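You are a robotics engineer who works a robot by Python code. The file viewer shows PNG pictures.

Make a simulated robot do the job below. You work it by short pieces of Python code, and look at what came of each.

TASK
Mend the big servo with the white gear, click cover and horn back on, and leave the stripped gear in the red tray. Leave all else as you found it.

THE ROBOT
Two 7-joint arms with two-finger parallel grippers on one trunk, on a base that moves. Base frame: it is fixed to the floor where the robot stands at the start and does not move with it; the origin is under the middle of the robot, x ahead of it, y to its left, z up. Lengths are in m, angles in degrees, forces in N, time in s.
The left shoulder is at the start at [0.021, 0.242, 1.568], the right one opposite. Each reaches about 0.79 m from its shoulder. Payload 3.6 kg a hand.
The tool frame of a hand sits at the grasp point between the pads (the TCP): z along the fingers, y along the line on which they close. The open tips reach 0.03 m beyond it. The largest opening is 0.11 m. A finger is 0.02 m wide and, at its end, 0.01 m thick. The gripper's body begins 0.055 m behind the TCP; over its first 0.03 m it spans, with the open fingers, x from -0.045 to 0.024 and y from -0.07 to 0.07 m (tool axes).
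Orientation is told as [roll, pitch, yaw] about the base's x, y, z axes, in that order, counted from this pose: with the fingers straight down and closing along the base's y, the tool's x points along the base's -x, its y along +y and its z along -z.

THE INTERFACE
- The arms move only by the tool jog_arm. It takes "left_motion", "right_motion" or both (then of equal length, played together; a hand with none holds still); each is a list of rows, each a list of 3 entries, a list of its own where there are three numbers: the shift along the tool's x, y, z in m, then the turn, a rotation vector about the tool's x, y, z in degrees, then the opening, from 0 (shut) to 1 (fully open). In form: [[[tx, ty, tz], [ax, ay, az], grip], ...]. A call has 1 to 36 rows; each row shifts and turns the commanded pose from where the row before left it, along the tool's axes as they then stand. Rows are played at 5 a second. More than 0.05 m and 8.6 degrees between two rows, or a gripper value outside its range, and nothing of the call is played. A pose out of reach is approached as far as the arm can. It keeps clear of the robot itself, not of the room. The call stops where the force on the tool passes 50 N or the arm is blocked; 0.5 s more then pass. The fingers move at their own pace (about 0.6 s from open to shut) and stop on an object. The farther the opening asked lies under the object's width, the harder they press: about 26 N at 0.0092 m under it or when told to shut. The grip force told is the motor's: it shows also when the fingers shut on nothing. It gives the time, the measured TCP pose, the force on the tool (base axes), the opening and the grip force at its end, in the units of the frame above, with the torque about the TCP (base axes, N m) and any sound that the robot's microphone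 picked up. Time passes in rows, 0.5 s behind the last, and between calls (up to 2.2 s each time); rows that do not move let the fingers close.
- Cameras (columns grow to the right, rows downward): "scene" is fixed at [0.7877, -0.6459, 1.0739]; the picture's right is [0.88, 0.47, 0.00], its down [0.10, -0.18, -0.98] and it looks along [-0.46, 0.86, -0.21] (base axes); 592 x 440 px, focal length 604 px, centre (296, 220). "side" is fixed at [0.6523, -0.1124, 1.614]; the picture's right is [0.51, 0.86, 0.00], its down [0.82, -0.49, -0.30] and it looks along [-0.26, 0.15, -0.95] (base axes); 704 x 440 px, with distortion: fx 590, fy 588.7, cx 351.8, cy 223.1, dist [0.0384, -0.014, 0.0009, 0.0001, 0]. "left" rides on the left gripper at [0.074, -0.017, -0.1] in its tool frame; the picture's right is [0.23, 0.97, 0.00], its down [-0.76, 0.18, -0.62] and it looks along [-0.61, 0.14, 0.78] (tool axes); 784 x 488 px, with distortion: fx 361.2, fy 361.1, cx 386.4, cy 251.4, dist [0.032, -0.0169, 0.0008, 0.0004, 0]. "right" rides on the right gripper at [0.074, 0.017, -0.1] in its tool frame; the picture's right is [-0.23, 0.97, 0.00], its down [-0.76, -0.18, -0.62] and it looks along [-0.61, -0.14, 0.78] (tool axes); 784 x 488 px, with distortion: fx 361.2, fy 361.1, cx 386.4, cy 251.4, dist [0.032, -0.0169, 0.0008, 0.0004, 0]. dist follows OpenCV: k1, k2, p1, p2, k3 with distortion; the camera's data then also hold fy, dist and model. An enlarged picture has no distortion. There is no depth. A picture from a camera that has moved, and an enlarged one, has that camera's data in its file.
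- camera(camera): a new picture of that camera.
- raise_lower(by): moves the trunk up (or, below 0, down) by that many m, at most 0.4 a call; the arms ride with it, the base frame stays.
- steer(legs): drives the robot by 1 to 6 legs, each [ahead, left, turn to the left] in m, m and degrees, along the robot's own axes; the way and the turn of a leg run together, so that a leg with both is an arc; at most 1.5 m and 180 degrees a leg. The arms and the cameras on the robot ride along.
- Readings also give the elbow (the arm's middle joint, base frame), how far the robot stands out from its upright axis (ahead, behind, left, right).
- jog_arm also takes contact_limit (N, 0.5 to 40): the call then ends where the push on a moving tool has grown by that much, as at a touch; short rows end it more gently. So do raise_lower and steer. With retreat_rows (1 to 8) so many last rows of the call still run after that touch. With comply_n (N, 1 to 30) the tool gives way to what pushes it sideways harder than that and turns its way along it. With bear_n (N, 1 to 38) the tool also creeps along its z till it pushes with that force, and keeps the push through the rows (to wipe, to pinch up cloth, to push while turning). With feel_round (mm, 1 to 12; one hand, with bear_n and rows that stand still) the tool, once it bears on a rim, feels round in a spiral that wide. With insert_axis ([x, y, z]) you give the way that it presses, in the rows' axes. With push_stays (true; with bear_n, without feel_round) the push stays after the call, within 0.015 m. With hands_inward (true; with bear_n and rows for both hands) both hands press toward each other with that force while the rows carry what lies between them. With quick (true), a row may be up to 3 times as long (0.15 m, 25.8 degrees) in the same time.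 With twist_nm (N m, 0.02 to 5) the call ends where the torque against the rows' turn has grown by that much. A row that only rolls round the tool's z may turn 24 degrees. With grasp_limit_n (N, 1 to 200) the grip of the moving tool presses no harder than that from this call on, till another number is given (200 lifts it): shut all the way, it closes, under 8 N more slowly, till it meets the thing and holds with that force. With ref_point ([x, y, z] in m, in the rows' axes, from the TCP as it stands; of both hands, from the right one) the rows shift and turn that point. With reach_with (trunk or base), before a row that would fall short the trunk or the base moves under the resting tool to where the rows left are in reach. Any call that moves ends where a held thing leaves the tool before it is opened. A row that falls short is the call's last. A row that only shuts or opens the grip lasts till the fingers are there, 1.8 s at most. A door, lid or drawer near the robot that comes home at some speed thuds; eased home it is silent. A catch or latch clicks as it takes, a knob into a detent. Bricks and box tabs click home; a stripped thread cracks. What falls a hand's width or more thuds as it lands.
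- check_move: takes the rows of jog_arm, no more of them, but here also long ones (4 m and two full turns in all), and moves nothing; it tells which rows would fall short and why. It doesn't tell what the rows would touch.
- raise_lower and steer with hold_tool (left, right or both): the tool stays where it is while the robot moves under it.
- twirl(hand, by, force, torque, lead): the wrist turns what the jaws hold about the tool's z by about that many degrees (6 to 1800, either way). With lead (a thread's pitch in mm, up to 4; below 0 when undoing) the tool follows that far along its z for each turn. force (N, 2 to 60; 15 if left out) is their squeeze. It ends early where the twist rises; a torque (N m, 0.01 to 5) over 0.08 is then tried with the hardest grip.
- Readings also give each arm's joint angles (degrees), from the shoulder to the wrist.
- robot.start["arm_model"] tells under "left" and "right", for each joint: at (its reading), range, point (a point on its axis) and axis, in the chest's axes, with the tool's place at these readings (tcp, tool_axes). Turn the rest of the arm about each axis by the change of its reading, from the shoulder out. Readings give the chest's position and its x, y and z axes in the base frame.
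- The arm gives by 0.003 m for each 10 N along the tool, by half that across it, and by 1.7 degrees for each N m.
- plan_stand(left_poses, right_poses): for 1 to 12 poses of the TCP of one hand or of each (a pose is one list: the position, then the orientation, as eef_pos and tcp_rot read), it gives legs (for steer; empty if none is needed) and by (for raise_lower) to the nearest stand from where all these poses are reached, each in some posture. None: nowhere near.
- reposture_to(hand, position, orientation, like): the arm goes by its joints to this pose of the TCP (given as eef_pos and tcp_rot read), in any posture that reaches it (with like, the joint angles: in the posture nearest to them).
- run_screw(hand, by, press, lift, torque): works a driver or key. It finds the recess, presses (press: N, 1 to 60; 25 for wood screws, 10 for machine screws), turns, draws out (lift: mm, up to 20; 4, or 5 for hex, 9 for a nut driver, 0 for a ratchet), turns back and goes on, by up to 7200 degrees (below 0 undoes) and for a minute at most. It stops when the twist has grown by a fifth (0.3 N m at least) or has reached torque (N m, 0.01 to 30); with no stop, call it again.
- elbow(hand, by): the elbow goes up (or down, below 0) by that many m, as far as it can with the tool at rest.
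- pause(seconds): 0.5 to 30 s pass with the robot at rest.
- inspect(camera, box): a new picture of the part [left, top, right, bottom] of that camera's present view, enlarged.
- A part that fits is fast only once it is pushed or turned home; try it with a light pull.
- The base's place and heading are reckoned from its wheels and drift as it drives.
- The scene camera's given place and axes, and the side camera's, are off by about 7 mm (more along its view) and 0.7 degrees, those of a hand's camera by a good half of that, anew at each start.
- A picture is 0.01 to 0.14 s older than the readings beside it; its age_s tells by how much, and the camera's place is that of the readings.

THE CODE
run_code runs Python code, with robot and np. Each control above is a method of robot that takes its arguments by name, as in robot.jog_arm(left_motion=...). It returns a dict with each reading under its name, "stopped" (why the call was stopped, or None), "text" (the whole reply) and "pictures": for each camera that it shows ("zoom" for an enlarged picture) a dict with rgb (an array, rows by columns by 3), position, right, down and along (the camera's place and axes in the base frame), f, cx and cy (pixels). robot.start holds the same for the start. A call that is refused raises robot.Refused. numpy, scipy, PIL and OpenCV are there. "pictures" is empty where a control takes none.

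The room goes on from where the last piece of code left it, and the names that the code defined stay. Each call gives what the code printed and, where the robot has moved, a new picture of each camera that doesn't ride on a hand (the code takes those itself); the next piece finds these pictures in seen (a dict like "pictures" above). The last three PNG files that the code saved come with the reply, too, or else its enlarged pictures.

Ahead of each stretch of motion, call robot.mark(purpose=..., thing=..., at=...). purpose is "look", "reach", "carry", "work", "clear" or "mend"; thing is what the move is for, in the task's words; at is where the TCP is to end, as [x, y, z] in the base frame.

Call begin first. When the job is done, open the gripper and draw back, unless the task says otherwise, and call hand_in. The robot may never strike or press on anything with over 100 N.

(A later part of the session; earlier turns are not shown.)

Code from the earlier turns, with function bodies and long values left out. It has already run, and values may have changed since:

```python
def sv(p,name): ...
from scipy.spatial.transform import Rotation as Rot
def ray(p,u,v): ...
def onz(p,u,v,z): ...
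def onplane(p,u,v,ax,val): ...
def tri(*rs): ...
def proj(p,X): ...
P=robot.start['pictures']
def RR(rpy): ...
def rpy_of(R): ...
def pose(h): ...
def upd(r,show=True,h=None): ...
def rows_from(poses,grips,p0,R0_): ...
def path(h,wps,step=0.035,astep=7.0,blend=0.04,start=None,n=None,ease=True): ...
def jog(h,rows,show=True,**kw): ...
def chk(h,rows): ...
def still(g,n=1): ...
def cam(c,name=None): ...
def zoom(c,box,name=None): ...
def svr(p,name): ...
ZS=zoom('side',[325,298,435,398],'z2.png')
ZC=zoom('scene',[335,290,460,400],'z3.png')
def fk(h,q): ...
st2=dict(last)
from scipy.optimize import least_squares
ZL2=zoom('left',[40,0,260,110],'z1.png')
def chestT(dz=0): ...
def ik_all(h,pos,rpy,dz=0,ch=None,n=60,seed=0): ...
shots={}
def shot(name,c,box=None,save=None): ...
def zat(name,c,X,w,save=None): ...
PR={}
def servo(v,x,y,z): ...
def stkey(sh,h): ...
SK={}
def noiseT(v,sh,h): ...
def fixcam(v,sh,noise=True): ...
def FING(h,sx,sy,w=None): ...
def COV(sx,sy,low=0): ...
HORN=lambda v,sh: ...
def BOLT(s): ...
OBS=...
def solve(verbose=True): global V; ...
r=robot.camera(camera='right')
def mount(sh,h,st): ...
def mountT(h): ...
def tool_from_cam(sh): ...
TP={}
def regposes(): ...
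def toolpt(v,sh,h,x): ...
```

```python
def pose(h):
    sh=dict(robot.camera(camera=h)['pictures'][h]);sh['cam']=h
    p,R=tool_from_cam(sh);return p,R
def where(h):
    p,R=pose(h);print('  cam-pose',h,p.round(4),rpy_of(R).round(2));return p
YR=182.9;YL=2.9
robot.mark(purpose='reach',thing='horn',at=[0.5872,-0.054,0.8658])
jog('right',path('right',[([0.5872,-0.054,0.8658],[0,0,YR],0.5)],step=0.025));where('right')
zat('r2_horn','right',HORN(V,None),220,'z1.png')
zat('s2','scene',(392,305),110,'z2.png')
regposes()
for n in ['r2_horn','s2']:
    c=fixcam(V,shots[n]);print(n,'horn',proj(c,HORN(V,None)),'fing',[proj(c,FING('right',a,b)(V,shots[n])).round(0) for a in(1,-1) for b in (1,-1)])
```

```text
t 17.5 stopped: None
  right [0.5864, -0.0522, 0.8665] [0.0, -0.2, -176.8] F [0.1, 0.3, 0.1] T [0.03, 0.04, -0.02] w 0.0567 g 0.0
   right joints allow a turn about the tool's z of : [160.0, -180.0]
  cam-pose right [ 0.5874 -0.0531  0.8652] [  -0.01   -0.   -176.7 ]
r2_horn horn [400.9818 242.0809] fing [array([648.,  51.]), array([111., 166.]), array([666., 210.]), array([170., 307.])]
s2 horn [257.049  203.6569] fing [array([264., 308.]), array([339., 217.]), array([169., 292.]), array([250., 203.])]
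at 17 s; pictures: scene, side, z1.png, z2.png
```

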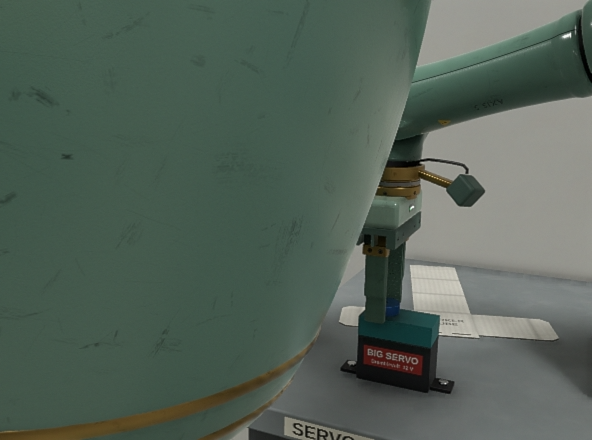

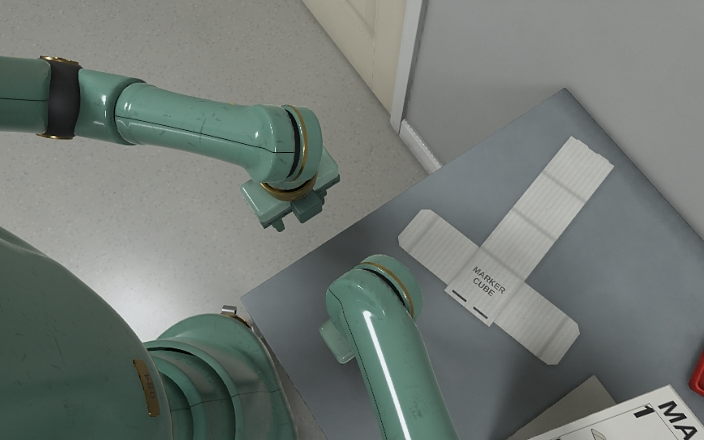

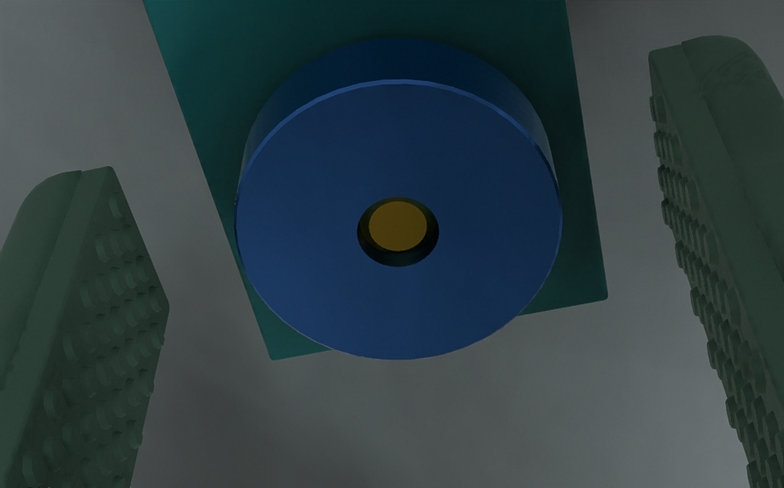

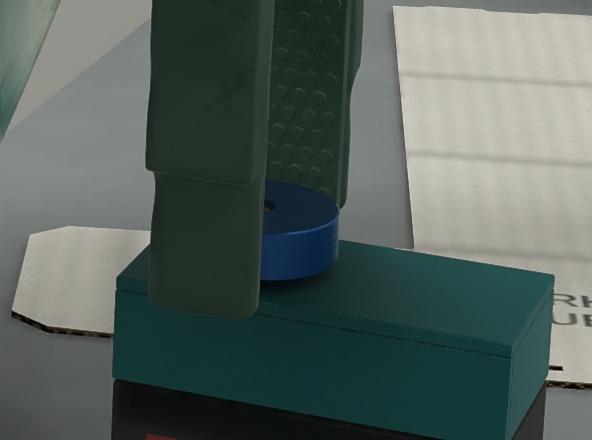

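```python
OBS+=[('r2_horn',(398,231),HORN),('r2_horn',(272,361),COV(-1,1)),('r2_horn',(608.5,298),COV(-1,-1)),('r2_horn',(111,166),FING('right',1,-1)),('r2_horn',(170,307),FING('right',-1,-1)),('r2_horn',(648,52),FING('right',1,1))]
def solve2(verbose=False):
    regposes()
    for n,uv,f in OBS:
        sh=shots[n]
        if sh['cam'] in('left','right') and stkey(sh,sh['cam']) not in SK: SK[stkey(sh,sh['cam'])]=len(SK)
    for k in SK.values():
        for i in range(3): PR[f'n{k}t{i}']=(0,.0005);PR[f'n{k}r{i}']=(0,.1)
    solve(verbose)
solve2(True)
def intool(sh,h,X):
    o=toolpt(V,sh,h,[0,0,0]);A=np.array([toolpt(V,sh,h,e)-o for e in np.eye(3)]).T;return A.T@(np.array(X)-o)
print('horn',HORN(V,None),'tcp',toolpt(V,shots['r2_horn'],'right',[0,0,0]),'horn in tool',intool(shots['r2_horn'],'right',HORN(V,None)))
c=fixcam(V,shots['s2']);print([proj(c,FING('right',a,b)(V,shots['s2'])).round(0) for a in(1,-1) for b in (1,-1)])
print({k:round(float(x),4) for k,x in V.items() if k.startswith('n')})
```

```text
rms px 0.7353393219076213 []
{'scene_t0': (-0.0015, 0.0049), 'scene_r0': (-0.082, 0.3422), 'scene_t1': (0.0055, 0.0041), 'scene_r1': (0.4559, 0.417), 'scene_t2': (-0.0037, 0.0057), 'scene_r2': (-1.0442, 0.1878), 'side_t0': (0.0018, 0.0049), 'side_r0': (-0.0565, 0.2629), 'side_t1': (-0.0006, 0.0049), 'side_r1': (-0.0424, 0.2932), 'side_t2': (-0.0032, 0.0038), 'side_r2': (-0.2358, 0.437), 'left_t0': (-0.0002, 0.0005), 'left_r0': (-0.1046, 0.1713), 'left_t1': (0.001, 0.0006), 'left_r1': (0.095, 0.1653), 'left_t2': (-0.0054, 0.0005), 'left_r2': (-0.5055, 0.0637), 'right_t0': (-0.0007, 0.0003), 'right_r0': (0.1693, 0.1355), 'right_t1': (0.0, 0.0005), 'right_r1': (-0.1092, 0.1204), 'right_t2': (0.0067, 0.0005), 'right_r2': (-0.0304, 0.0501), 'odx': (0.0048, 0.0053), 'ody':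 (-0.0092, 0.0054), 'odt': (-0.6213, 0.4734), 'sx': (0.605, 0.0004), 'sy': (-0.053, 0.0004), 'sz': (0.8332, 0.0008), 'syaw': (2.9186, 0.1332), 'L': (0.0797, 0.0003), 'W': (0.0419, 0.0002), 'hx': (-0.0174, 0.0001), 'hz': (0.0124, 0.0003), 'fa': (0.0097, 0.0), 'fz': (0.03, 0.0005), 'fd': (0.0009, 0.0001), 'bx': (0.0521, 0.0003), 'bz': (-0.0665, 0.0005), 'ch': (0.0218, 0.0004)}
horn [ 0.5876 -0.0539  0.8456] tcp [ 0.5869 -0.0532  0.8655] horn in tool [0.0006 0.0008 0.0199]
[array([260., 304.]), array([335., 213.]), array([165., 287.]), array([247., 199.])]
{'n0t0': -0.0, 'n0r0': -0.0, 'n0t1': 0.0, 'n0r1': -0.0, 'n0t2': -0.0, 'n0r2': -0.0, 'n1t0': -0.0001, 'n1r0': -0.0302, 'n1t1': -0.0003, 'n1r1': 0.0431, 'n1t2': -0.0003, 'n1r2': 0.0266, 'n2t0': 0.0003, 'n2r0': 0.017, 'n2t1': 0.0001, 'n2r1': -0.0067, 'n2t2': 0.0001, 'n2r2': 0.0146, 'n3t0': 0.0002, 'n3r0': 0.0545, 'n3t1': 0.0002, 'n3r1': -0.0545, 'n3t2': -0.0001, 'n3r2': 0.0052, 'n4t0': -0.0005, 'n4r0': -0.0123, 'n4t1': -0.0001, 'n4r1': 0.011, 'n4t2': 0.0003, 'n4r2': -0.024}
at 17 s; pictures: none, as the robot has not moved
```

```python
jog('right',[[[0.0006,0.0008,0.0003],[0,0,0],0.34],[[0,0,0],[0,0,0],0.0]]+still(0.0,1));ph=where('right')
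zat('r3_horn','right',HORN(V,None),220,'z1.png')
robot.mark(purpose='work',thing='horn',at=[0.5876,-0.054,0.889])
r=jog('right',[[[0,0,-d],[0,0,0],0.0] for d in (.001,.002,.002,.002,.003,.004,.005,.005)]);print(r['text']);where('right')
zat('r4_horn','right',(395,225),220,'z2.png')
zat('s4','scene',(392,300),110,'z3.png')
```

```text
t 18.5 stopped: None
  right [0.5869, -0.0532, 0.8645] [0.0, -0.2, -176.8] F [-0.3, -0.6, 0.4] T [-0.07, -0.02, 0.03] w 0.0326 g 26.0
   left_mean force : [0.09, -0.04, -0.22]
   right_mean force : [0.45, 0.51, 1.0]
   right joints allow a turn about the tool's z of : [160.0, -180.0]
  cam-pose right [ 0.5866 -0.0546  0.8655] [  -0.01   -0.13 -176.71]
t 20.4 stopped: None
  right [0.5869, -0.0544, 0.8871] [0.0, -0.3, -176.8] F [-0.6, -0.1, -0.6] T [0.0, 0.01, 0.04] w 0.0326 g 26.4
   right joints allow a turn about the tool's z of : [160.0, -180.0]
   heard : pop
clock: 20.4
left_eef_pos: [0.4001, -0.05, 0.8742]
left_tcp_rot: [-0.3, -0.2, 3.3]
left_ft_force: [0.0, -0.7, -0.2]
left_ft_torque: [0.02, -0.01, 0.02]
left_gripper_width: 0.0538
left_grasp_force: 0.0
left_joint angles: [20.1, 23.7, -37.0, 111.6, 82.5, -138.1, 18.1]
left_elbow: [0.1827, -0.2345, 1.0005]
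right_eef_pos: [0.5869, -0.0544, 0.8871]
right_tcp_rot: [0.0, -0.3, -176.8]
right_ft_force: [-0.6, -0.1, -0.6]
right_ft_torque: [0.0, 0.01, 0.04]
right_gripper_width: 0.0326
right_grasp_force: 26.4
right_joint angles: [72.8, 15.1, -100.7, 95.2, 94.0, -91.1, 10.4]
right_elbow: [0.8478, -0.1462, 1.1566]
right joints allow a turn about the tool's z of: [160.0, -180.0]
trunk travel left (down, up): [-0.391, 0.373]
robot x, y, heading: [0.5151, -0.4323, 81.9]
stands out: [0.445, 0.305, 0.424, 0.356]
chest position: [0.5157, -0.4033, 1.2769]
chest axes: [[0.1426, 0.9866, -0.079], [-0.9897, 0.143, -0.0001], [0.0112, 0.0782, 0.9969]]
heard: pop
  cam-pose right [ 0.5882 -0.0536  0.8872] [  -0.04   -0.18 -176.79]
at 20 s; pictures: scene, side, z1.png, z2.png, z3.png
```

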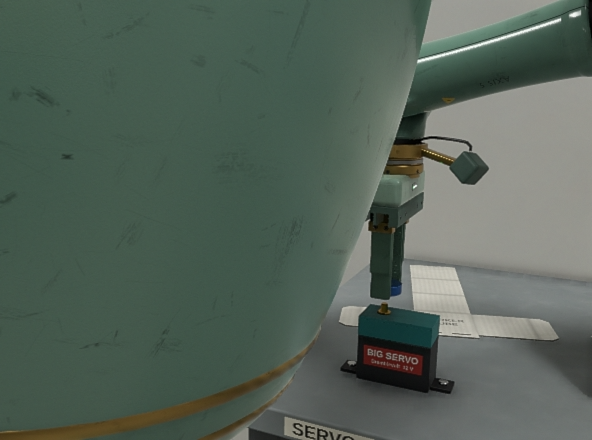

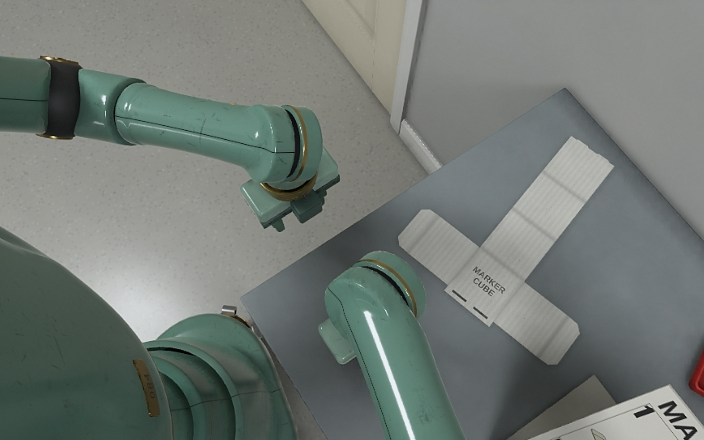

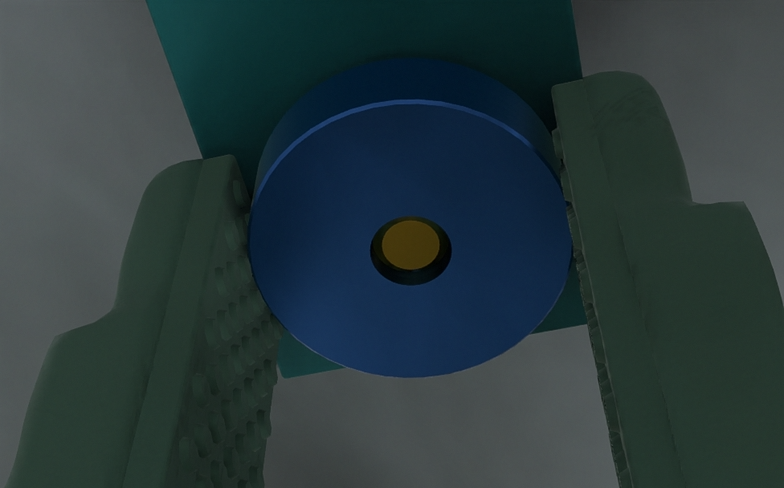

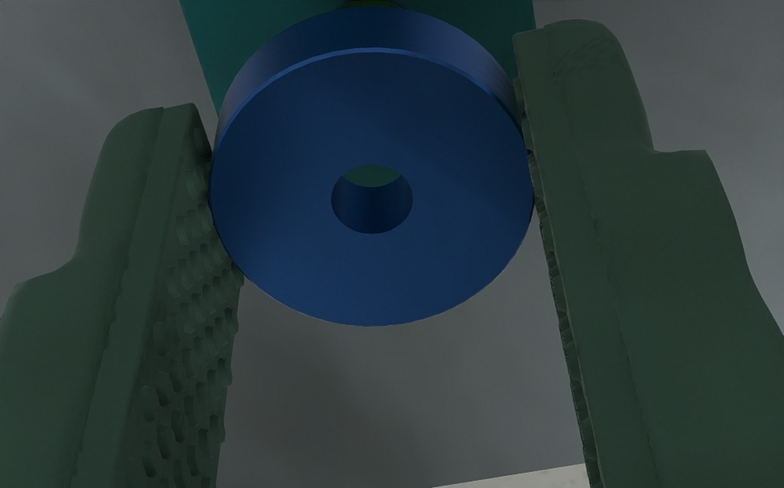

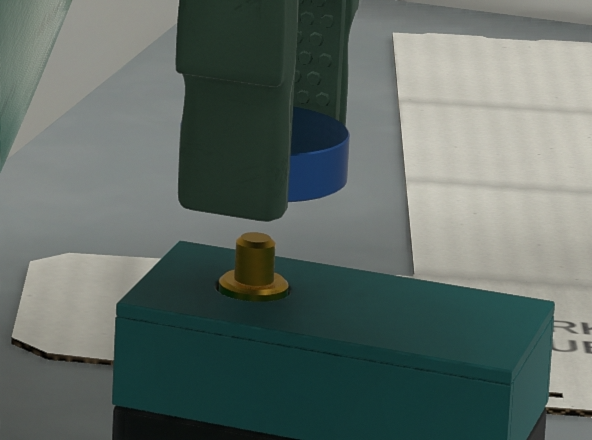

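```python
def onface(n,u,v,yoff):
    o,d=ray(fixcam(V,shots[n]),u,v);a=np.radians(V['syaw']);ny=np.array([-np.sin(a),np.cos(a),0]);nx=np.array([np.cos(a),np.sin(a),0]);c=servo(V,0,yoff,0)
    X=o+d*((c-o)@ny)/(d@ny);return np.array([(X-c)@nx,X[2]])
print('bottom',onface('ZC',132,351,-.021),onface('ZC',418,412,-.021),'shaft top',onface('s4',255,237,0),'collar',onface('s4',254,282,0))
ZT=0.76
def go(h,wps,check=True,kw={},**k):
    rows=path(h,wps,**k)
    if check:
        t=robot.check_move(**{h+'_motion':rows})['text']
        if 'every row is in reach' not in t: raise RuntimeError(t)
    return jog(h,rows,**kw)
HP=np.array([0.712,-0.11])
robot.mark(purpose='carry',thing='horn',at=[*HP,0.79])
go('right',[([0.60,-0.06,0.897],[0,0,YR]),([*HP,0.895],),([*HP,0.797],)],blend=0.03,step=0.03)
r=jog('right',[[[0,0,0.002],[0,0,0],0.0]]*6,contact_limit=3);where('right')
zat('r5_horn','right',(395,225),220,'z2.png')
```

```text
bottom [-0.0394  0.76  ] [0.0403 0.7603] shaft top [-0.0178  0.8442] collar [-0.0176  0.8345]
t 22.7 stopped: None
  right [0.7094, -0.1124, 0.7986] [-0.1, 0.0, -177.2] F [0.7, -0.4, -0.1] T [0.01, -0.04, 0.02] w 0.0326 g 26.5
   right joints allow a turn about the tool's z of : [180.0, -180.0]
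t 24.4 stopped: stopped in row 6 (right hand): the force on the tool changed by as much as was asked; the commanded pose now lies on the row's line, as far along as the tool got
  right [0.7106, -0.1108, 0.7893] [-0.1, 0.0, -177.2] F [-0.7, -0.4, 1.2] T [-0.07, 0.04, 0.0] w 0.0326 g 25.7
   right joints allow a turn about the tool's z of : [180.0, -180.0]
   stopped in row 6 (right hand) : the force on the tool changed by as much as was asked; the commanded pose now lies on the row's line, as far along as the tool got
  cam-pose right [ 0.711  -0.1112  0.7902] [  -0.18    0.06 -177.17]
at 24 s; pictures: scene, side, z2.png
```

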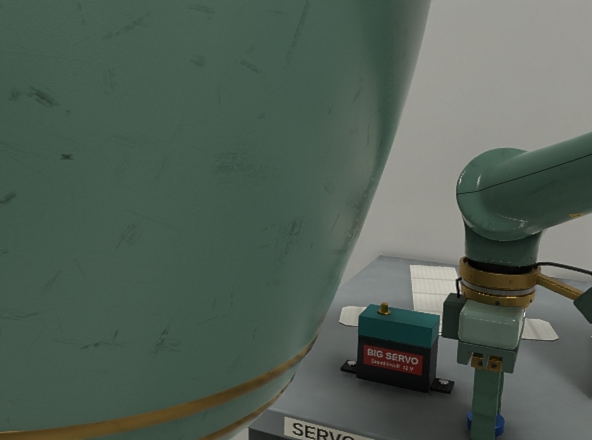

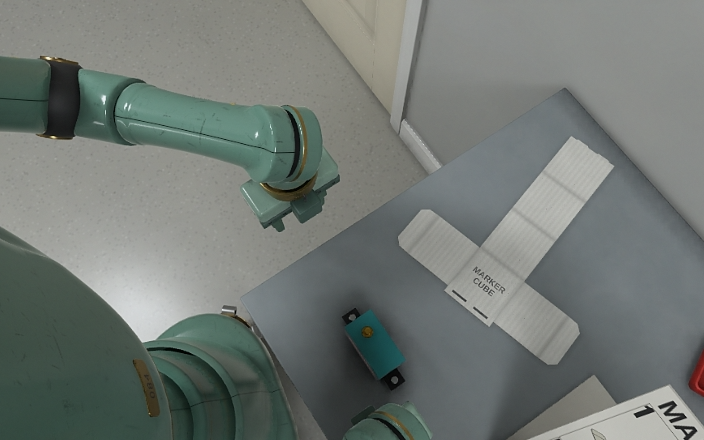

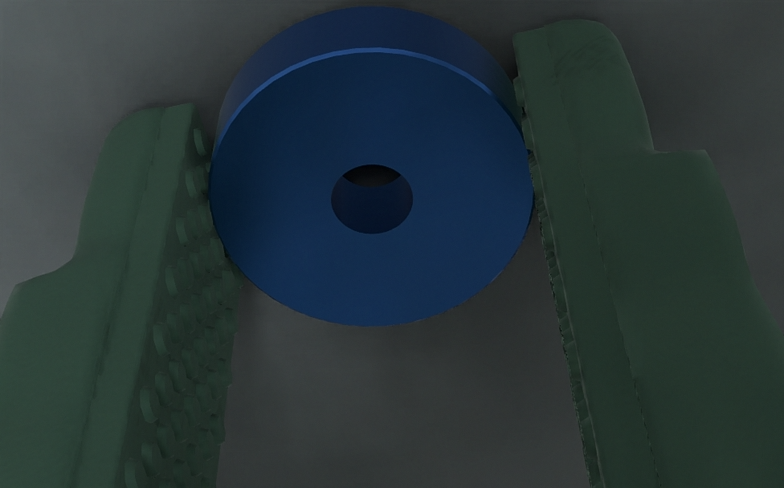

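```python
HORN_PARK=np.array([0.7108,-0.111,0.790])
robot.mark(purpose='clear',thing='horn',at=[0.711,-0.111,0.89])
jog('right',still(0.52,1),show=False)
zat('r6_horn','right',(395,225),220)
robot.mark(purpose='reach',thing='cover',at=[0.605,-0.053,0.8465])
go('right',[([0.711,-0.111,0.895],[0,0,YR],0.56),([0.605,-0.053,0.895],None,0.58),([0.605,-0.053,0.8465],None,0.58)],blend=0.03,step=0.028);where('right')
zat('r7','right',(395,190),420,'z1.png');zat('s7','scene',(400,325),110,'z2.png')
c=fixcam(V,shots['r7']);print([proj(c,COV(a,b)(V,None)).round(0) for a in(1,-1) for b in (1,-1)])
```

```text
t 27.6 stopped: None
  right [0.6027, -0.0539, 0.847] [0.2, 0.2, -177.2] F [0.0, -0.2, 0.4] T [0.0, 0.02, -0.01] w 0.0629 g 0.1
   right joints allow a turn about the tool's z of : [160.0, -170.0]
  cam-pose right [ 0.604  -0.0533  0.848 ] [   0.25    0.11 -177.23]
[array([195., 116.]), array([453.,  52.]), array([330., 453.]), array([511., 422.])]
at 28 s; pictures: scene, side, z1.png, z2.png
```

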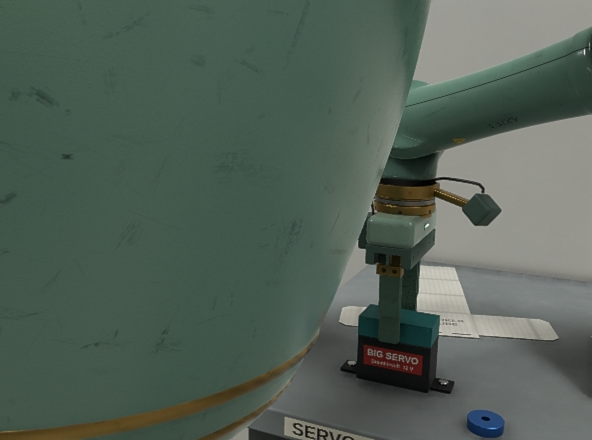

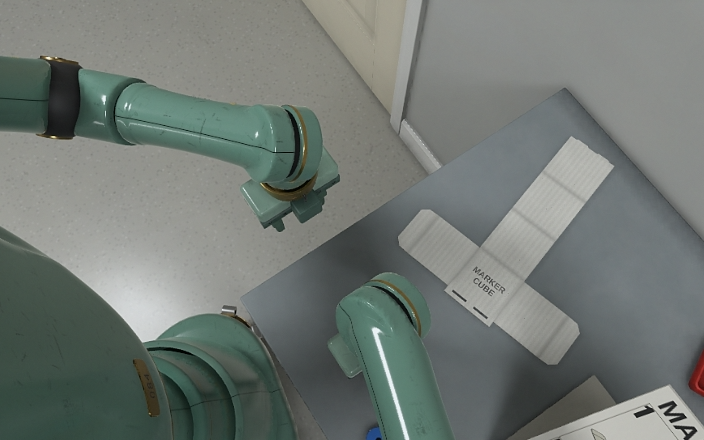

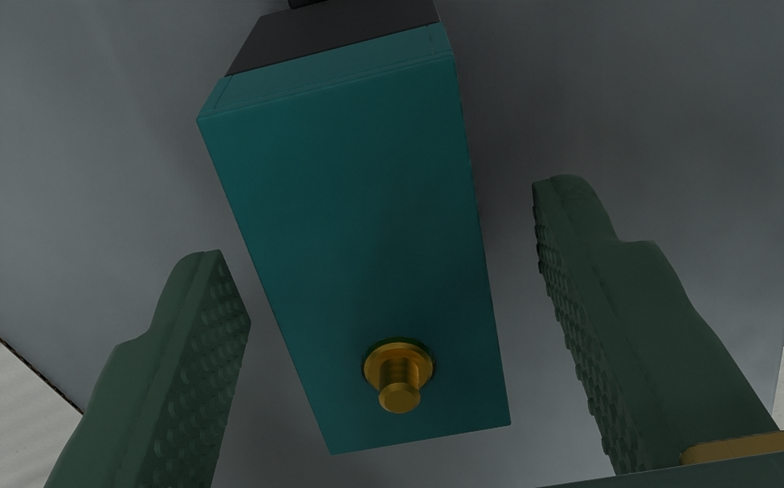

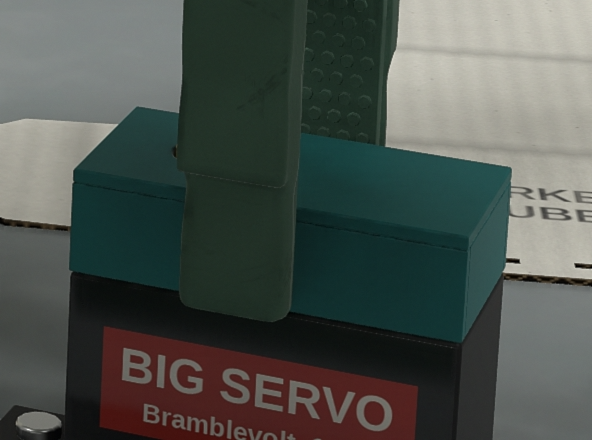

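```python
jog('right',[[[0.0008,-0.0003,0.0015],[0,0,0],0.42],[[0,0,0],[0,0,0],0.0]]+still(0.0,1));pc=where('right');COVER_GRASP=pose('right')
shot('r8','right',[185,59,605,321],'z1.png')
robot.mark(purpose='work',thing='cover',at=[0.605,-0.053,0.892])
r=jog('right',[[[0,0,-d],[0,0,0],0.0] for d in (.001,.002,.002,.002,.003,.004,.006,.008,.009,.009)]);where('right')
shot('r9','right',[185,59,605,321],'z2.png')
zat('s9','scene',(400,315),110,'z3.png')
```

```text
t 28.6 stopped: None
  right [0.6047, -0.0528, 0.8461] [0.2, 0.2, -177.2] F [-2.1, 2.3, 1.4] T [0.0, -0.01, 0.03] w 0.0412 g 26.1
   left_mean force : [0.08, 0.19, 0.4]
   right_mean force : [-1.85, 1.74, 1.01]
   right joints allow a turn about the tool's z of : [160.0, -170.0]
  cam-pose right [ 0.6042 -0.0523  0.8465] [   0.11    0.13 -177.3 ]
t 31.0 stopped: None
  right [0.6051, -0.0545, 0.891] [0.2, 0.2, -177.2] F [-0.1, 0.9, 0.1] T [-0.04, -0.03, -0.01] w 0.0412 g 26.0
   right joints allow a turn about the tool's z of : [160.0, -180.0]
   heard : pop
  cam-pose right [ 0.6057 -0.0533  0.8922] [   0.1     0.19 -177.22]
at 31 s; pictures: scene, side, z1.png, z2.png, z3.png
```

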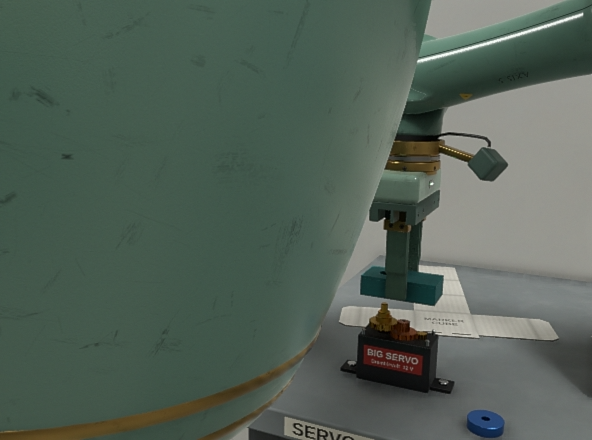

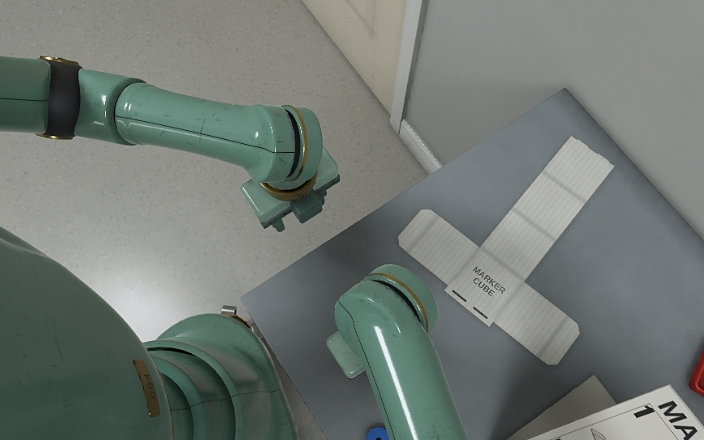

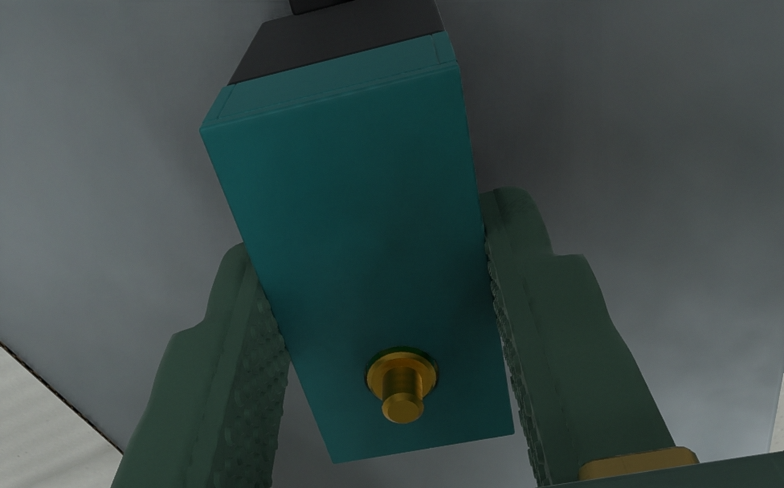

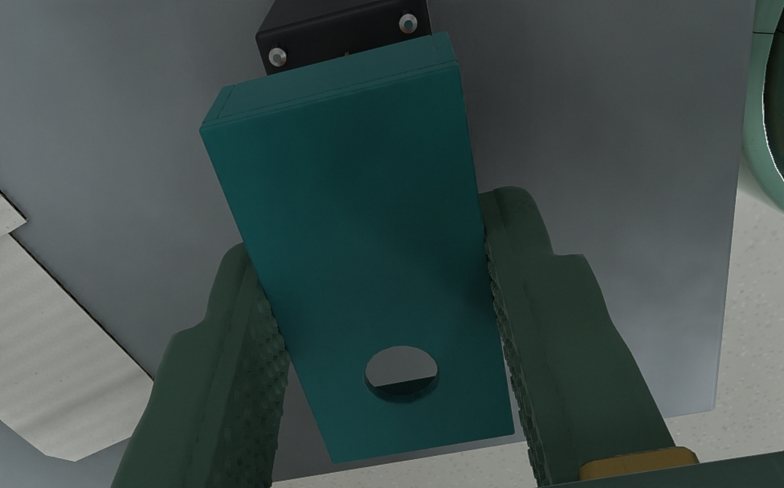

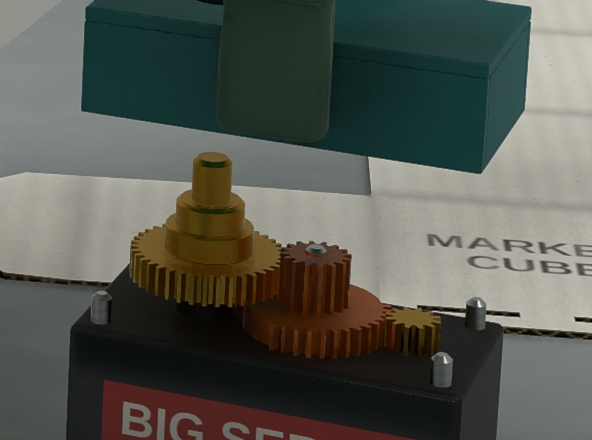

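```python
CP=np.array([0.735,-0.028])
robot.mark(purpose='carry',thing='cover',at=[*CP,0.795])
go('right',[([0.615,-0.051,0.897],[0,0,YR]),([*CP,0.895],),([*CP,0.801],)],blend=0.025,step=0.03)
r=jog('right',[[[0,0,0.002],[0,0,0],0.0]]*6,contact_limit=3);COVER_PARK=where('right')
shot('r10','right',[185,59,605,321],'z1.png')
zat('t10','side',(374,345),118,'z2.png')
zat('s10','scene',(400,322),98,'z3.png')
```

```text
t 33.3 stopped: None
  right [0.7338, -0.0298, 0.7983] [-0.2, -0.1, -177.4] F [0.9, 0.1, 0.3] T [-0.01, 0.02, 0.02] w 0.0412 g 25.9
   right joints allow a turn about the tool's z of : [190.0, -150.0]
t 34.7 stopped: stopped in row 4 (right hand): the force on the tool changed by as much as was asked; the commanded pose now lies on the row's line, as far along as the tool got
  right [0.7335, -0.0273, 0.7931] [-0.2, 0.1, -177.2] F [0.2, 0.0, 1.0] T [-0.03, -0.09, 0.01] w 0.0412 g 25.9
   right joints allow a turn about the tool's z of : [190.0, -150.0]
   stopped in row 4 (right hand) : the force on the tool changed by as much as was asked; the commanded pose now lies on the row's line, as far along as the tool got
  cam-pose right [ 0.7345 -0.0281  0.7941] [  -0.23    0.05 -177.28]
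at 35 s; pictures: scene, side, z1.png, z2.png, z3.png
```

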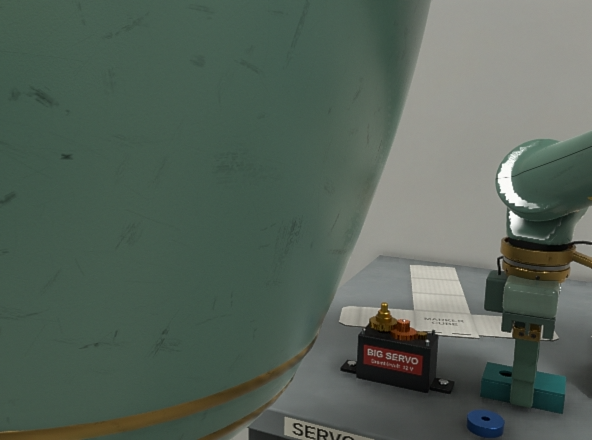

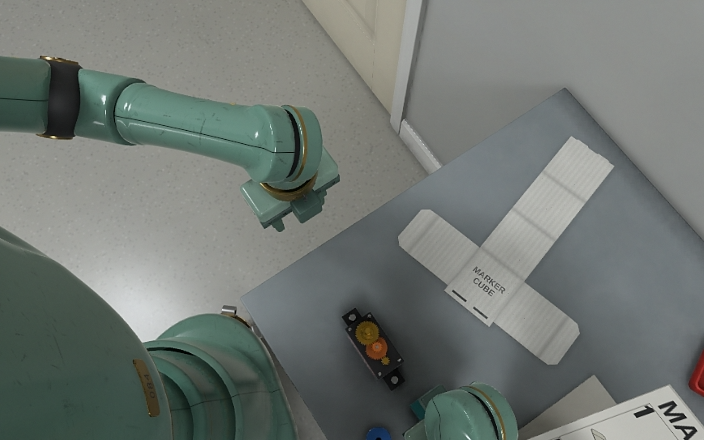

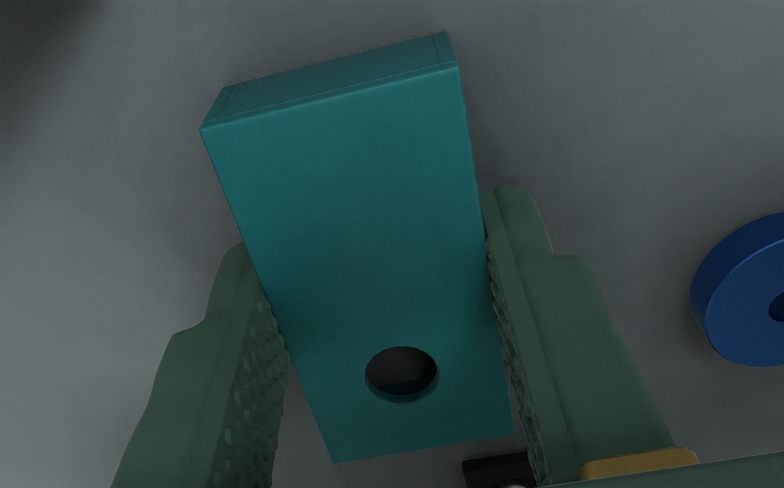

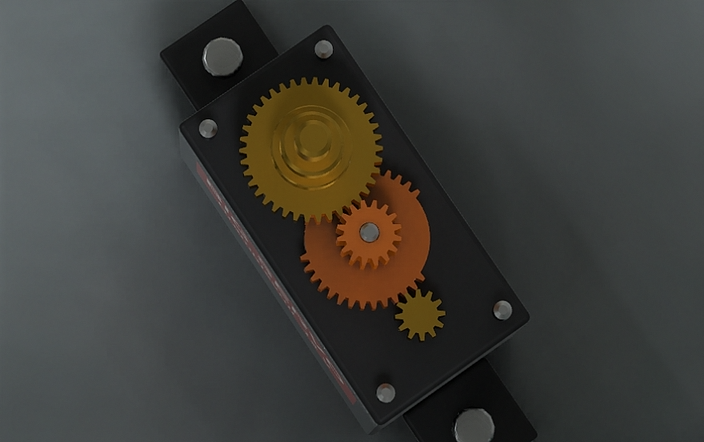

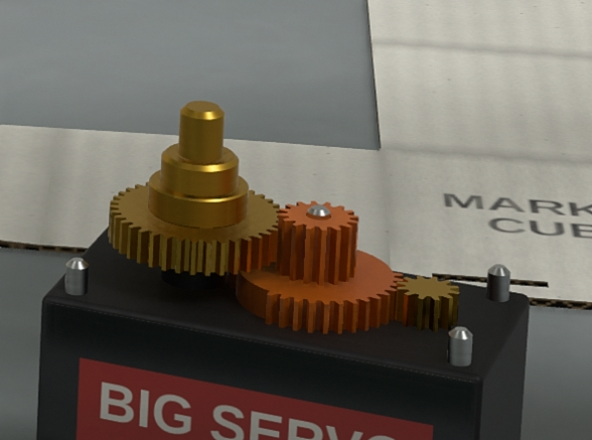

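```python
def fr(n,u,v): return ray(fixcam(V,shots[n]),u,v)
def loc(X):
    a=np.radians(V['syaw']);d=np.array(X)-servo(V,0,0,0);return np.array([d[0]*np.cos(a)+d[1]*np.sin(a),-d[0]*np.sin(a)+d[1]*np.cos(a),X[2]])
for k,(a,b) in dict(pin=((370,232),(318.5,207)),motor=((420.5,314.5),(428,287)),d1=((208,128),(76,259)),d2=((386,392.5),(460,328)),d3=((503,309.5),(499,266)),shaft=((315,137),(202,106))).items():
    X,e=tri(fr('t10',*a),fr('s10',*b));print(k,X,loc(X),e[0])
for k,b in dict(wheeltop=(109,210),wheelbot=(109,243),hubbot=(149,205),hubtop=(149,183),collar=(162,157),pintop=(358,215),pinbot=(356,268),owtop=(237,279),owbot=(237,308)).items(): print(k,onface('s10',*b,0))
robot.mark(purpose='clear',thing='cover',at=[0.734,-0.028,0.89])
jog('right',still(0.56,1),show=False)
shot('r11','right',[185,59,605,321])
SH=HORN(V,None)[:2]
robot.mark(purpose='reach',thing='output gear',at=[*SH,0.866])
go('right',[([0.734,-0.028,0.895],[0,0,YR],0.56),([*SH,0.897],None,0.3),([*SH,0.866],None,0.3)],blend=0.025,step=0.028);where('right')
shot('r12','right',[285,120,505,257],'z1.png');zat('s12','scene',(400,322),98,'z2.png')
c=fixcam(V,shots['r12']);print(proj(c,[*SH,0.8443]))
```

```text
pin [ 0.6099 -0.0527  0.8287] [0.0049 0.     0.8287] 0.00020262021803484838
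motor [ 0.6304 -0.0517  0.8173] [0.0254 0.     0.8173] 8.698144927083104e-05
d1 [ 0.5707 -0.0707  0.8171] [-0.0351 -0.0159  0.8171] 0.00023786121318512365
d2 [ 0.6405 -0.0672  0.8173] [ 0.0348 -0.0159  0.8173] 0.0001779210617308313
d3 [ 0.639  -0.0355  0.8173] [0.0348 0.0158 0.8173] 9.497351973942984e-05
shaft [ 0.5874 -0.0535  0.8441] [-0.0176  0.0004  0.8441] 0.0002496345975494639
wheeltop [-0.0344  0.8212]
wheelbot [-0.0341  0.8147]
hubbot [-0.0268  0.8235]
hubtop [-0.027   0.8278]
collar [-0.0248  0.8332]
pintop [0.012  0.8285]
pinbot [0.0122 0.8184]
owtop [-0.0095  0.8122]
owbot [-0.0092  0.8066]
t 38.4 stopped: None
  right [0.586, -0.0532, 0.8674] [0.3, -0.3, -176.9] F [-0.3, -0.4, -0.5] T [0.02, -0.02, -0.01] w 0.0345 g 0.1
   right joints allow a turn about the tool's z of : [160.0, -180.0]
  cam-pose right [ 0.5863 -0.0531  0.8676] [   0.31   -0.41 -176.96]
[374.3273 296.2623]
at 38 s; pictures: scene, side, z1.png, z2.png
```

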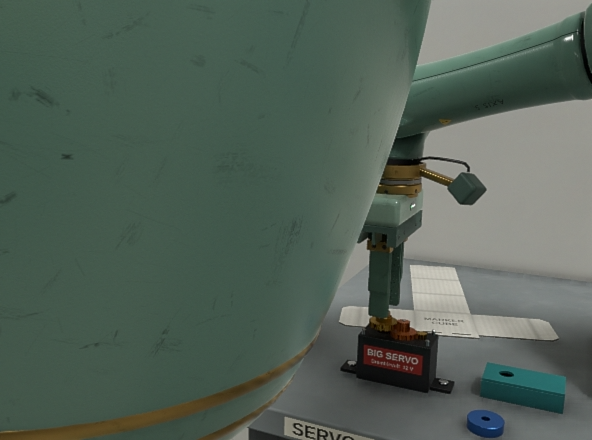

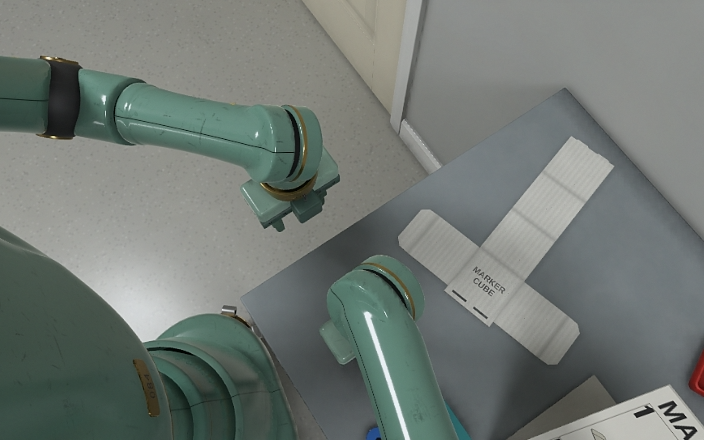

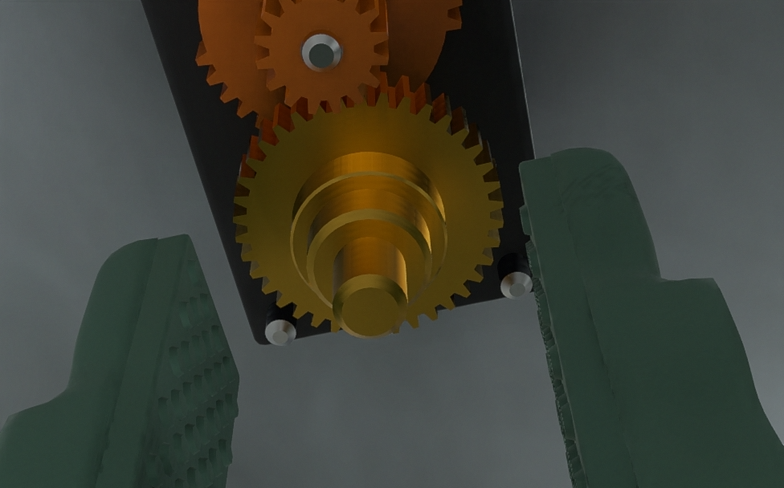

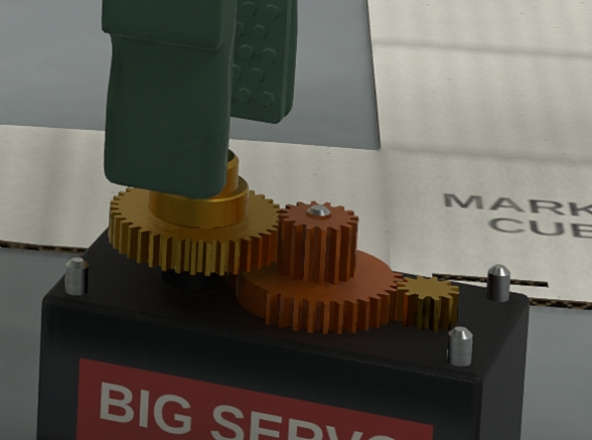

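```python
PR.update(px=(.005,.003),pz=(-.0045,.003),dx=(.035,.003),dy=(.016,.003),dz=(-.016,.003),shz=(.011,.003),mx=(.0254,.003),mz=(-.016,.003))
PIN=lambda v,sh: servo(v,v['px'],0,v['pz'])
SHAFT=lambda v,sh: servo(v,v['hx'],0,v['shz'])
MOTOR=lambda v,sh: servo(v,v['mx'],0,v['mz'])
def DOW(a,b): return lambda v,sh: servo(v,a*v['dx'],b*v['dy'],v['dz'])
OBS+=[('t10',(370,232),PIN),('s10',(318.5,207),PIN),('t10',(420.5,314.5),MOTOR),('s10',(428,287),MOTOR),('t10',(208,128),DOW(-1,-1)),('s10',(76,259),DOW(-1,-1)),('t10',(386,392.5),DOW(1,-1)),('s10',(460,328),DOW(1,-1)),('t10',(503,309.5),DOW(1,1)),('s10',(499,266),DOW(1,1)),('t10',(324,48),DOW(-1,1)),('s10',(202,106),SHAFT),
('r12',(371,310),SHAFT),('r12',(321.5,55),PIN),('r12',(281,338),DOW(-1,1)),('r12',(517.5,290.5),DOW(-1,-1)),('s12',(279,124),FING('right',1,-1)),
('r7',(196,119),COV(1,1)),('r7',(454,53),COV(1,-1)),('r7',(330,455),COV(-1,1)),('r7',(511,424),COV(-1,-1)),('r7',(400,401),SHAFT)]
solve2(True)
print('shaft',SHAFT(V,None),'tcp',toolpt(V,shots['r12'],'right',[0,0,0]),'in tool',intool(shots['r12'],'right',SHAFT(V,None)))
```

```text
rms px 0.6820843157367302 []
{'scene_t0': (-0.0009, 0.0048), 'scene_r0': (0.0062, 0.3062), 'scene_t1': (0.0062, 0.0037), 'scene_r1': (0.4019, 0.4026), 'scene_t2': (-0.0028, 0.0055), 'scene_r2': (-1.0055, 0.1711), 'side_t0': (0.0012, 0.0048), 'side_r0': (-0.0581, 0.2582), 'side_t1': (-0.0006, 0.0049), 'side_r1': (-0.023, 0.2883), 'side_t2': (-0.0027, 0.0034), 'side_r2': (-0.1549, 0.4146), 'left_t0': (-0.0002, 0.0005), 'left_r0': (-0.1364, 0.1677), 'left_t1': (0.0009, 0.0005), 'left_r1': (0.0968, 0.1572), 'left_t2': (-0.0054, 0.0005), 'left_r2': (-0.5092, 0.0622), 'right_t0': (-0.0008, 0.0003), 'right_r0': (0.1164, 0.1179), 'right_t1': (-0.0001, 0.0004), 'right_r1': (-0.0773, 0.1115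), 'right_t2': (0.0067, 0.0005), 'right_r2': (-0.0203, 0.0479), 'odx': (0.0047, 0.0052), 'ody': (-0.0087, 0.0053), 'odt': (-0.5122, 0.4424), 'sx': (0.6046, 0.0003), 'sy': (-0.0529, 0.0003), 'sz': (0.8336, 0.0007), 'syaw': (2.9132, 0.1115), 'L': (0.0796, 0.0002), 'W': (0.0418, 0.0002), 'hx': (-0.0174, 0.0001), 'hz': (0.0124, 0.0003), 'fa': (0.0097, 0.0), 'fz': (0.03, 0.0005), 'fd': (0.0008, 0.0001), 'bx': (0.052, 0.0002), 'bz': (-0.0662, 0.0004), 'ch': (0.0217, 0.0004), 'px': (0.005, 0.0002), 'pz': (-0.0043, 0.0003), 'dx': (0.0349, 0.0002), 'dy': (0.0158, 0.0001), 'dz': (-0.0158, 0.0003), 'shz': (0.011, 0.0003), 'mx': (0.0255, 0.0002), 'mz': (-0.0158, 0.0004)}
shaft [ 0.5873 -0.0538  0.8447] tcp [ 0.5873 -0.0537  0.8673] in tool [0.0001 0.     0.0227]
at 38 s; pictures: none, as the robot has not moved
```

```python
jog('right',[[[0,0,0.0008],[0,0,0],0.12],[[0,0,0],[0,0,0],0.0]]+still(0.0,1));where('right')
shot('r13','right',[285,120,505,257],'z1.png')
robot.mark(purpose='work',thing='output gear',at=[*SH,0.902])
r=jog('right',[[[0,0,-d],[0,0,0],0.0] for d in (.001,.002,.003,.004,.005,.007,.007,.007)]);where('right')
shot('r14','right',[285,120,505,257],'z2.png')
zat('s14','scene',(400,310),98,'z3.png')
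```

```text
t 39.6 stopped: None
  right [0.5862, -0.0528, 0.8671] [0.4, -0.3, -177.0] F [0.5, -1.1, 2.3] T [-0.02, -0.03, -0.01] w 0.0067 g 26.1
   left_mean force : [0.13, 0.14, 0.17]
   right_mean force : [-0.06, -0.71, 1.26]
   right joints allow a turn about the tool's z of : [160.0, -180.0]
  cam-pose right [ 0.5865 -0.0528  0.8673] [   0.39   -0.43 -176.99]
t 41.8 stopped: None
  right [0.5875, -0.0531, 0.9037] [0.4, -0.3, -177.0] F [-0.1, 0.2, 0.2] T [0.01, -0.01, -0.01] w 0.0067 g 26.3
   right joints allow a turn about the tool's z of : [160.0, -180.0]
  cam-pose right [ 0.5865 -0.0519  0.9041] [   0.3    -0.46 -176.88]
at 42 s; pictures: scene, side, z1.png, z2.png, z3.png
```

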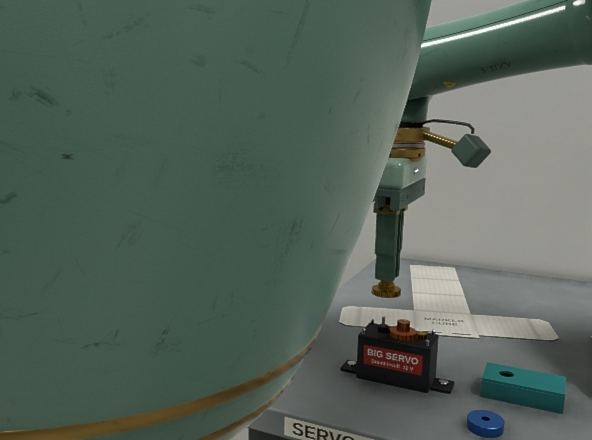

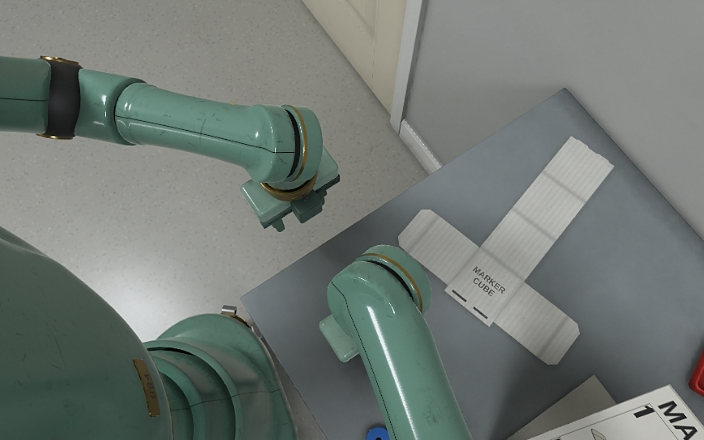

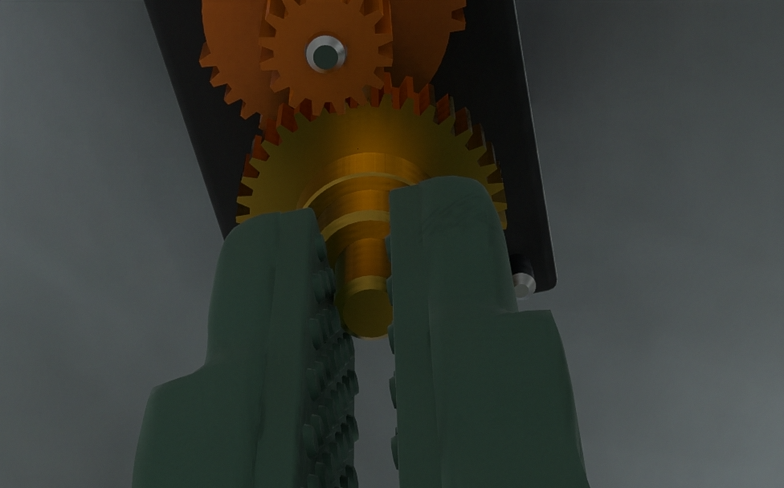

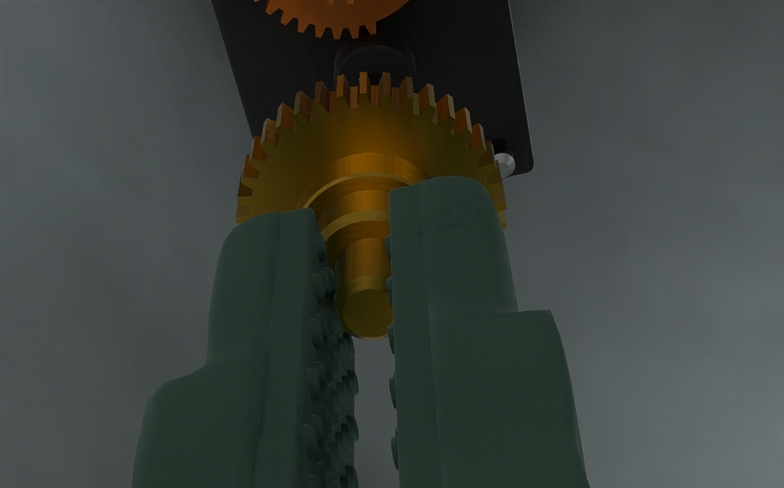

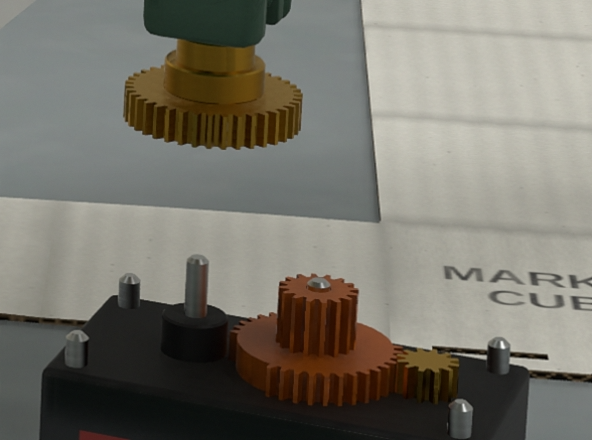

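```python
print('out pin top',onface('s14',197,256,0),'boss top',onface('s14',195,315,0))
OP=np.array([0.768,-0.1])
robot.mark(purpose='carry',thing='output gear',at=[*OP,0.808])
go('right',[([*OP,0.885],[0,0,YR]),([*OP,0.815],)],blend=0.04,step=0.03)
r=jog('right',[[[0,0,0.002],[0,0,0],0.0]]*7,contact_limit=3);OUT_PARK=where('right')
shot('r15','right',[285,120,505,257],'z1.png')
zat('t15','side',(374,345),118,'z2.png')
```

```text
out pin top [-0.0178  0.8298] boss top [-0.0176  0.8184]
t 44.4 stopped: None
  right [0.7711, -0.1029, 0.8147] [-0.3, 0.5, -176.9] F [1.1, -1.1, 0.0] T [-0.02, 0.0, -0.01] w 0.0067 g 26.3
   right joints allow a turn about the tool's z of : [180.0, -160.0]
t 46.0 stopped: stopped in row 5 (right hand): the force on the tool changed by as much as was asked; the commanded pose now lies on the row's line, as far along as the tool got
  right [0.7711, -0.0997, 0.8089] [-0.3, 0.5, -177.0] F [0.3, 0.0, -1.5] T [0.0, 0.02, 0.01] w 0.0067 g 25.4
   right joints allow a turn about the tool's z of : [180.0, -160.0]
   stopped in row 5 (right hand) : the force on the tool changed by as much as was asked; the commanded pose now lies on the row's line, as far along as the tool got
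  cam-pose right [ 0.7707 -0.1009  0.8081] [  -0.18    0.47 -176.95]
at 46 s; pictures: scene, side, z1.png, z2.png
```

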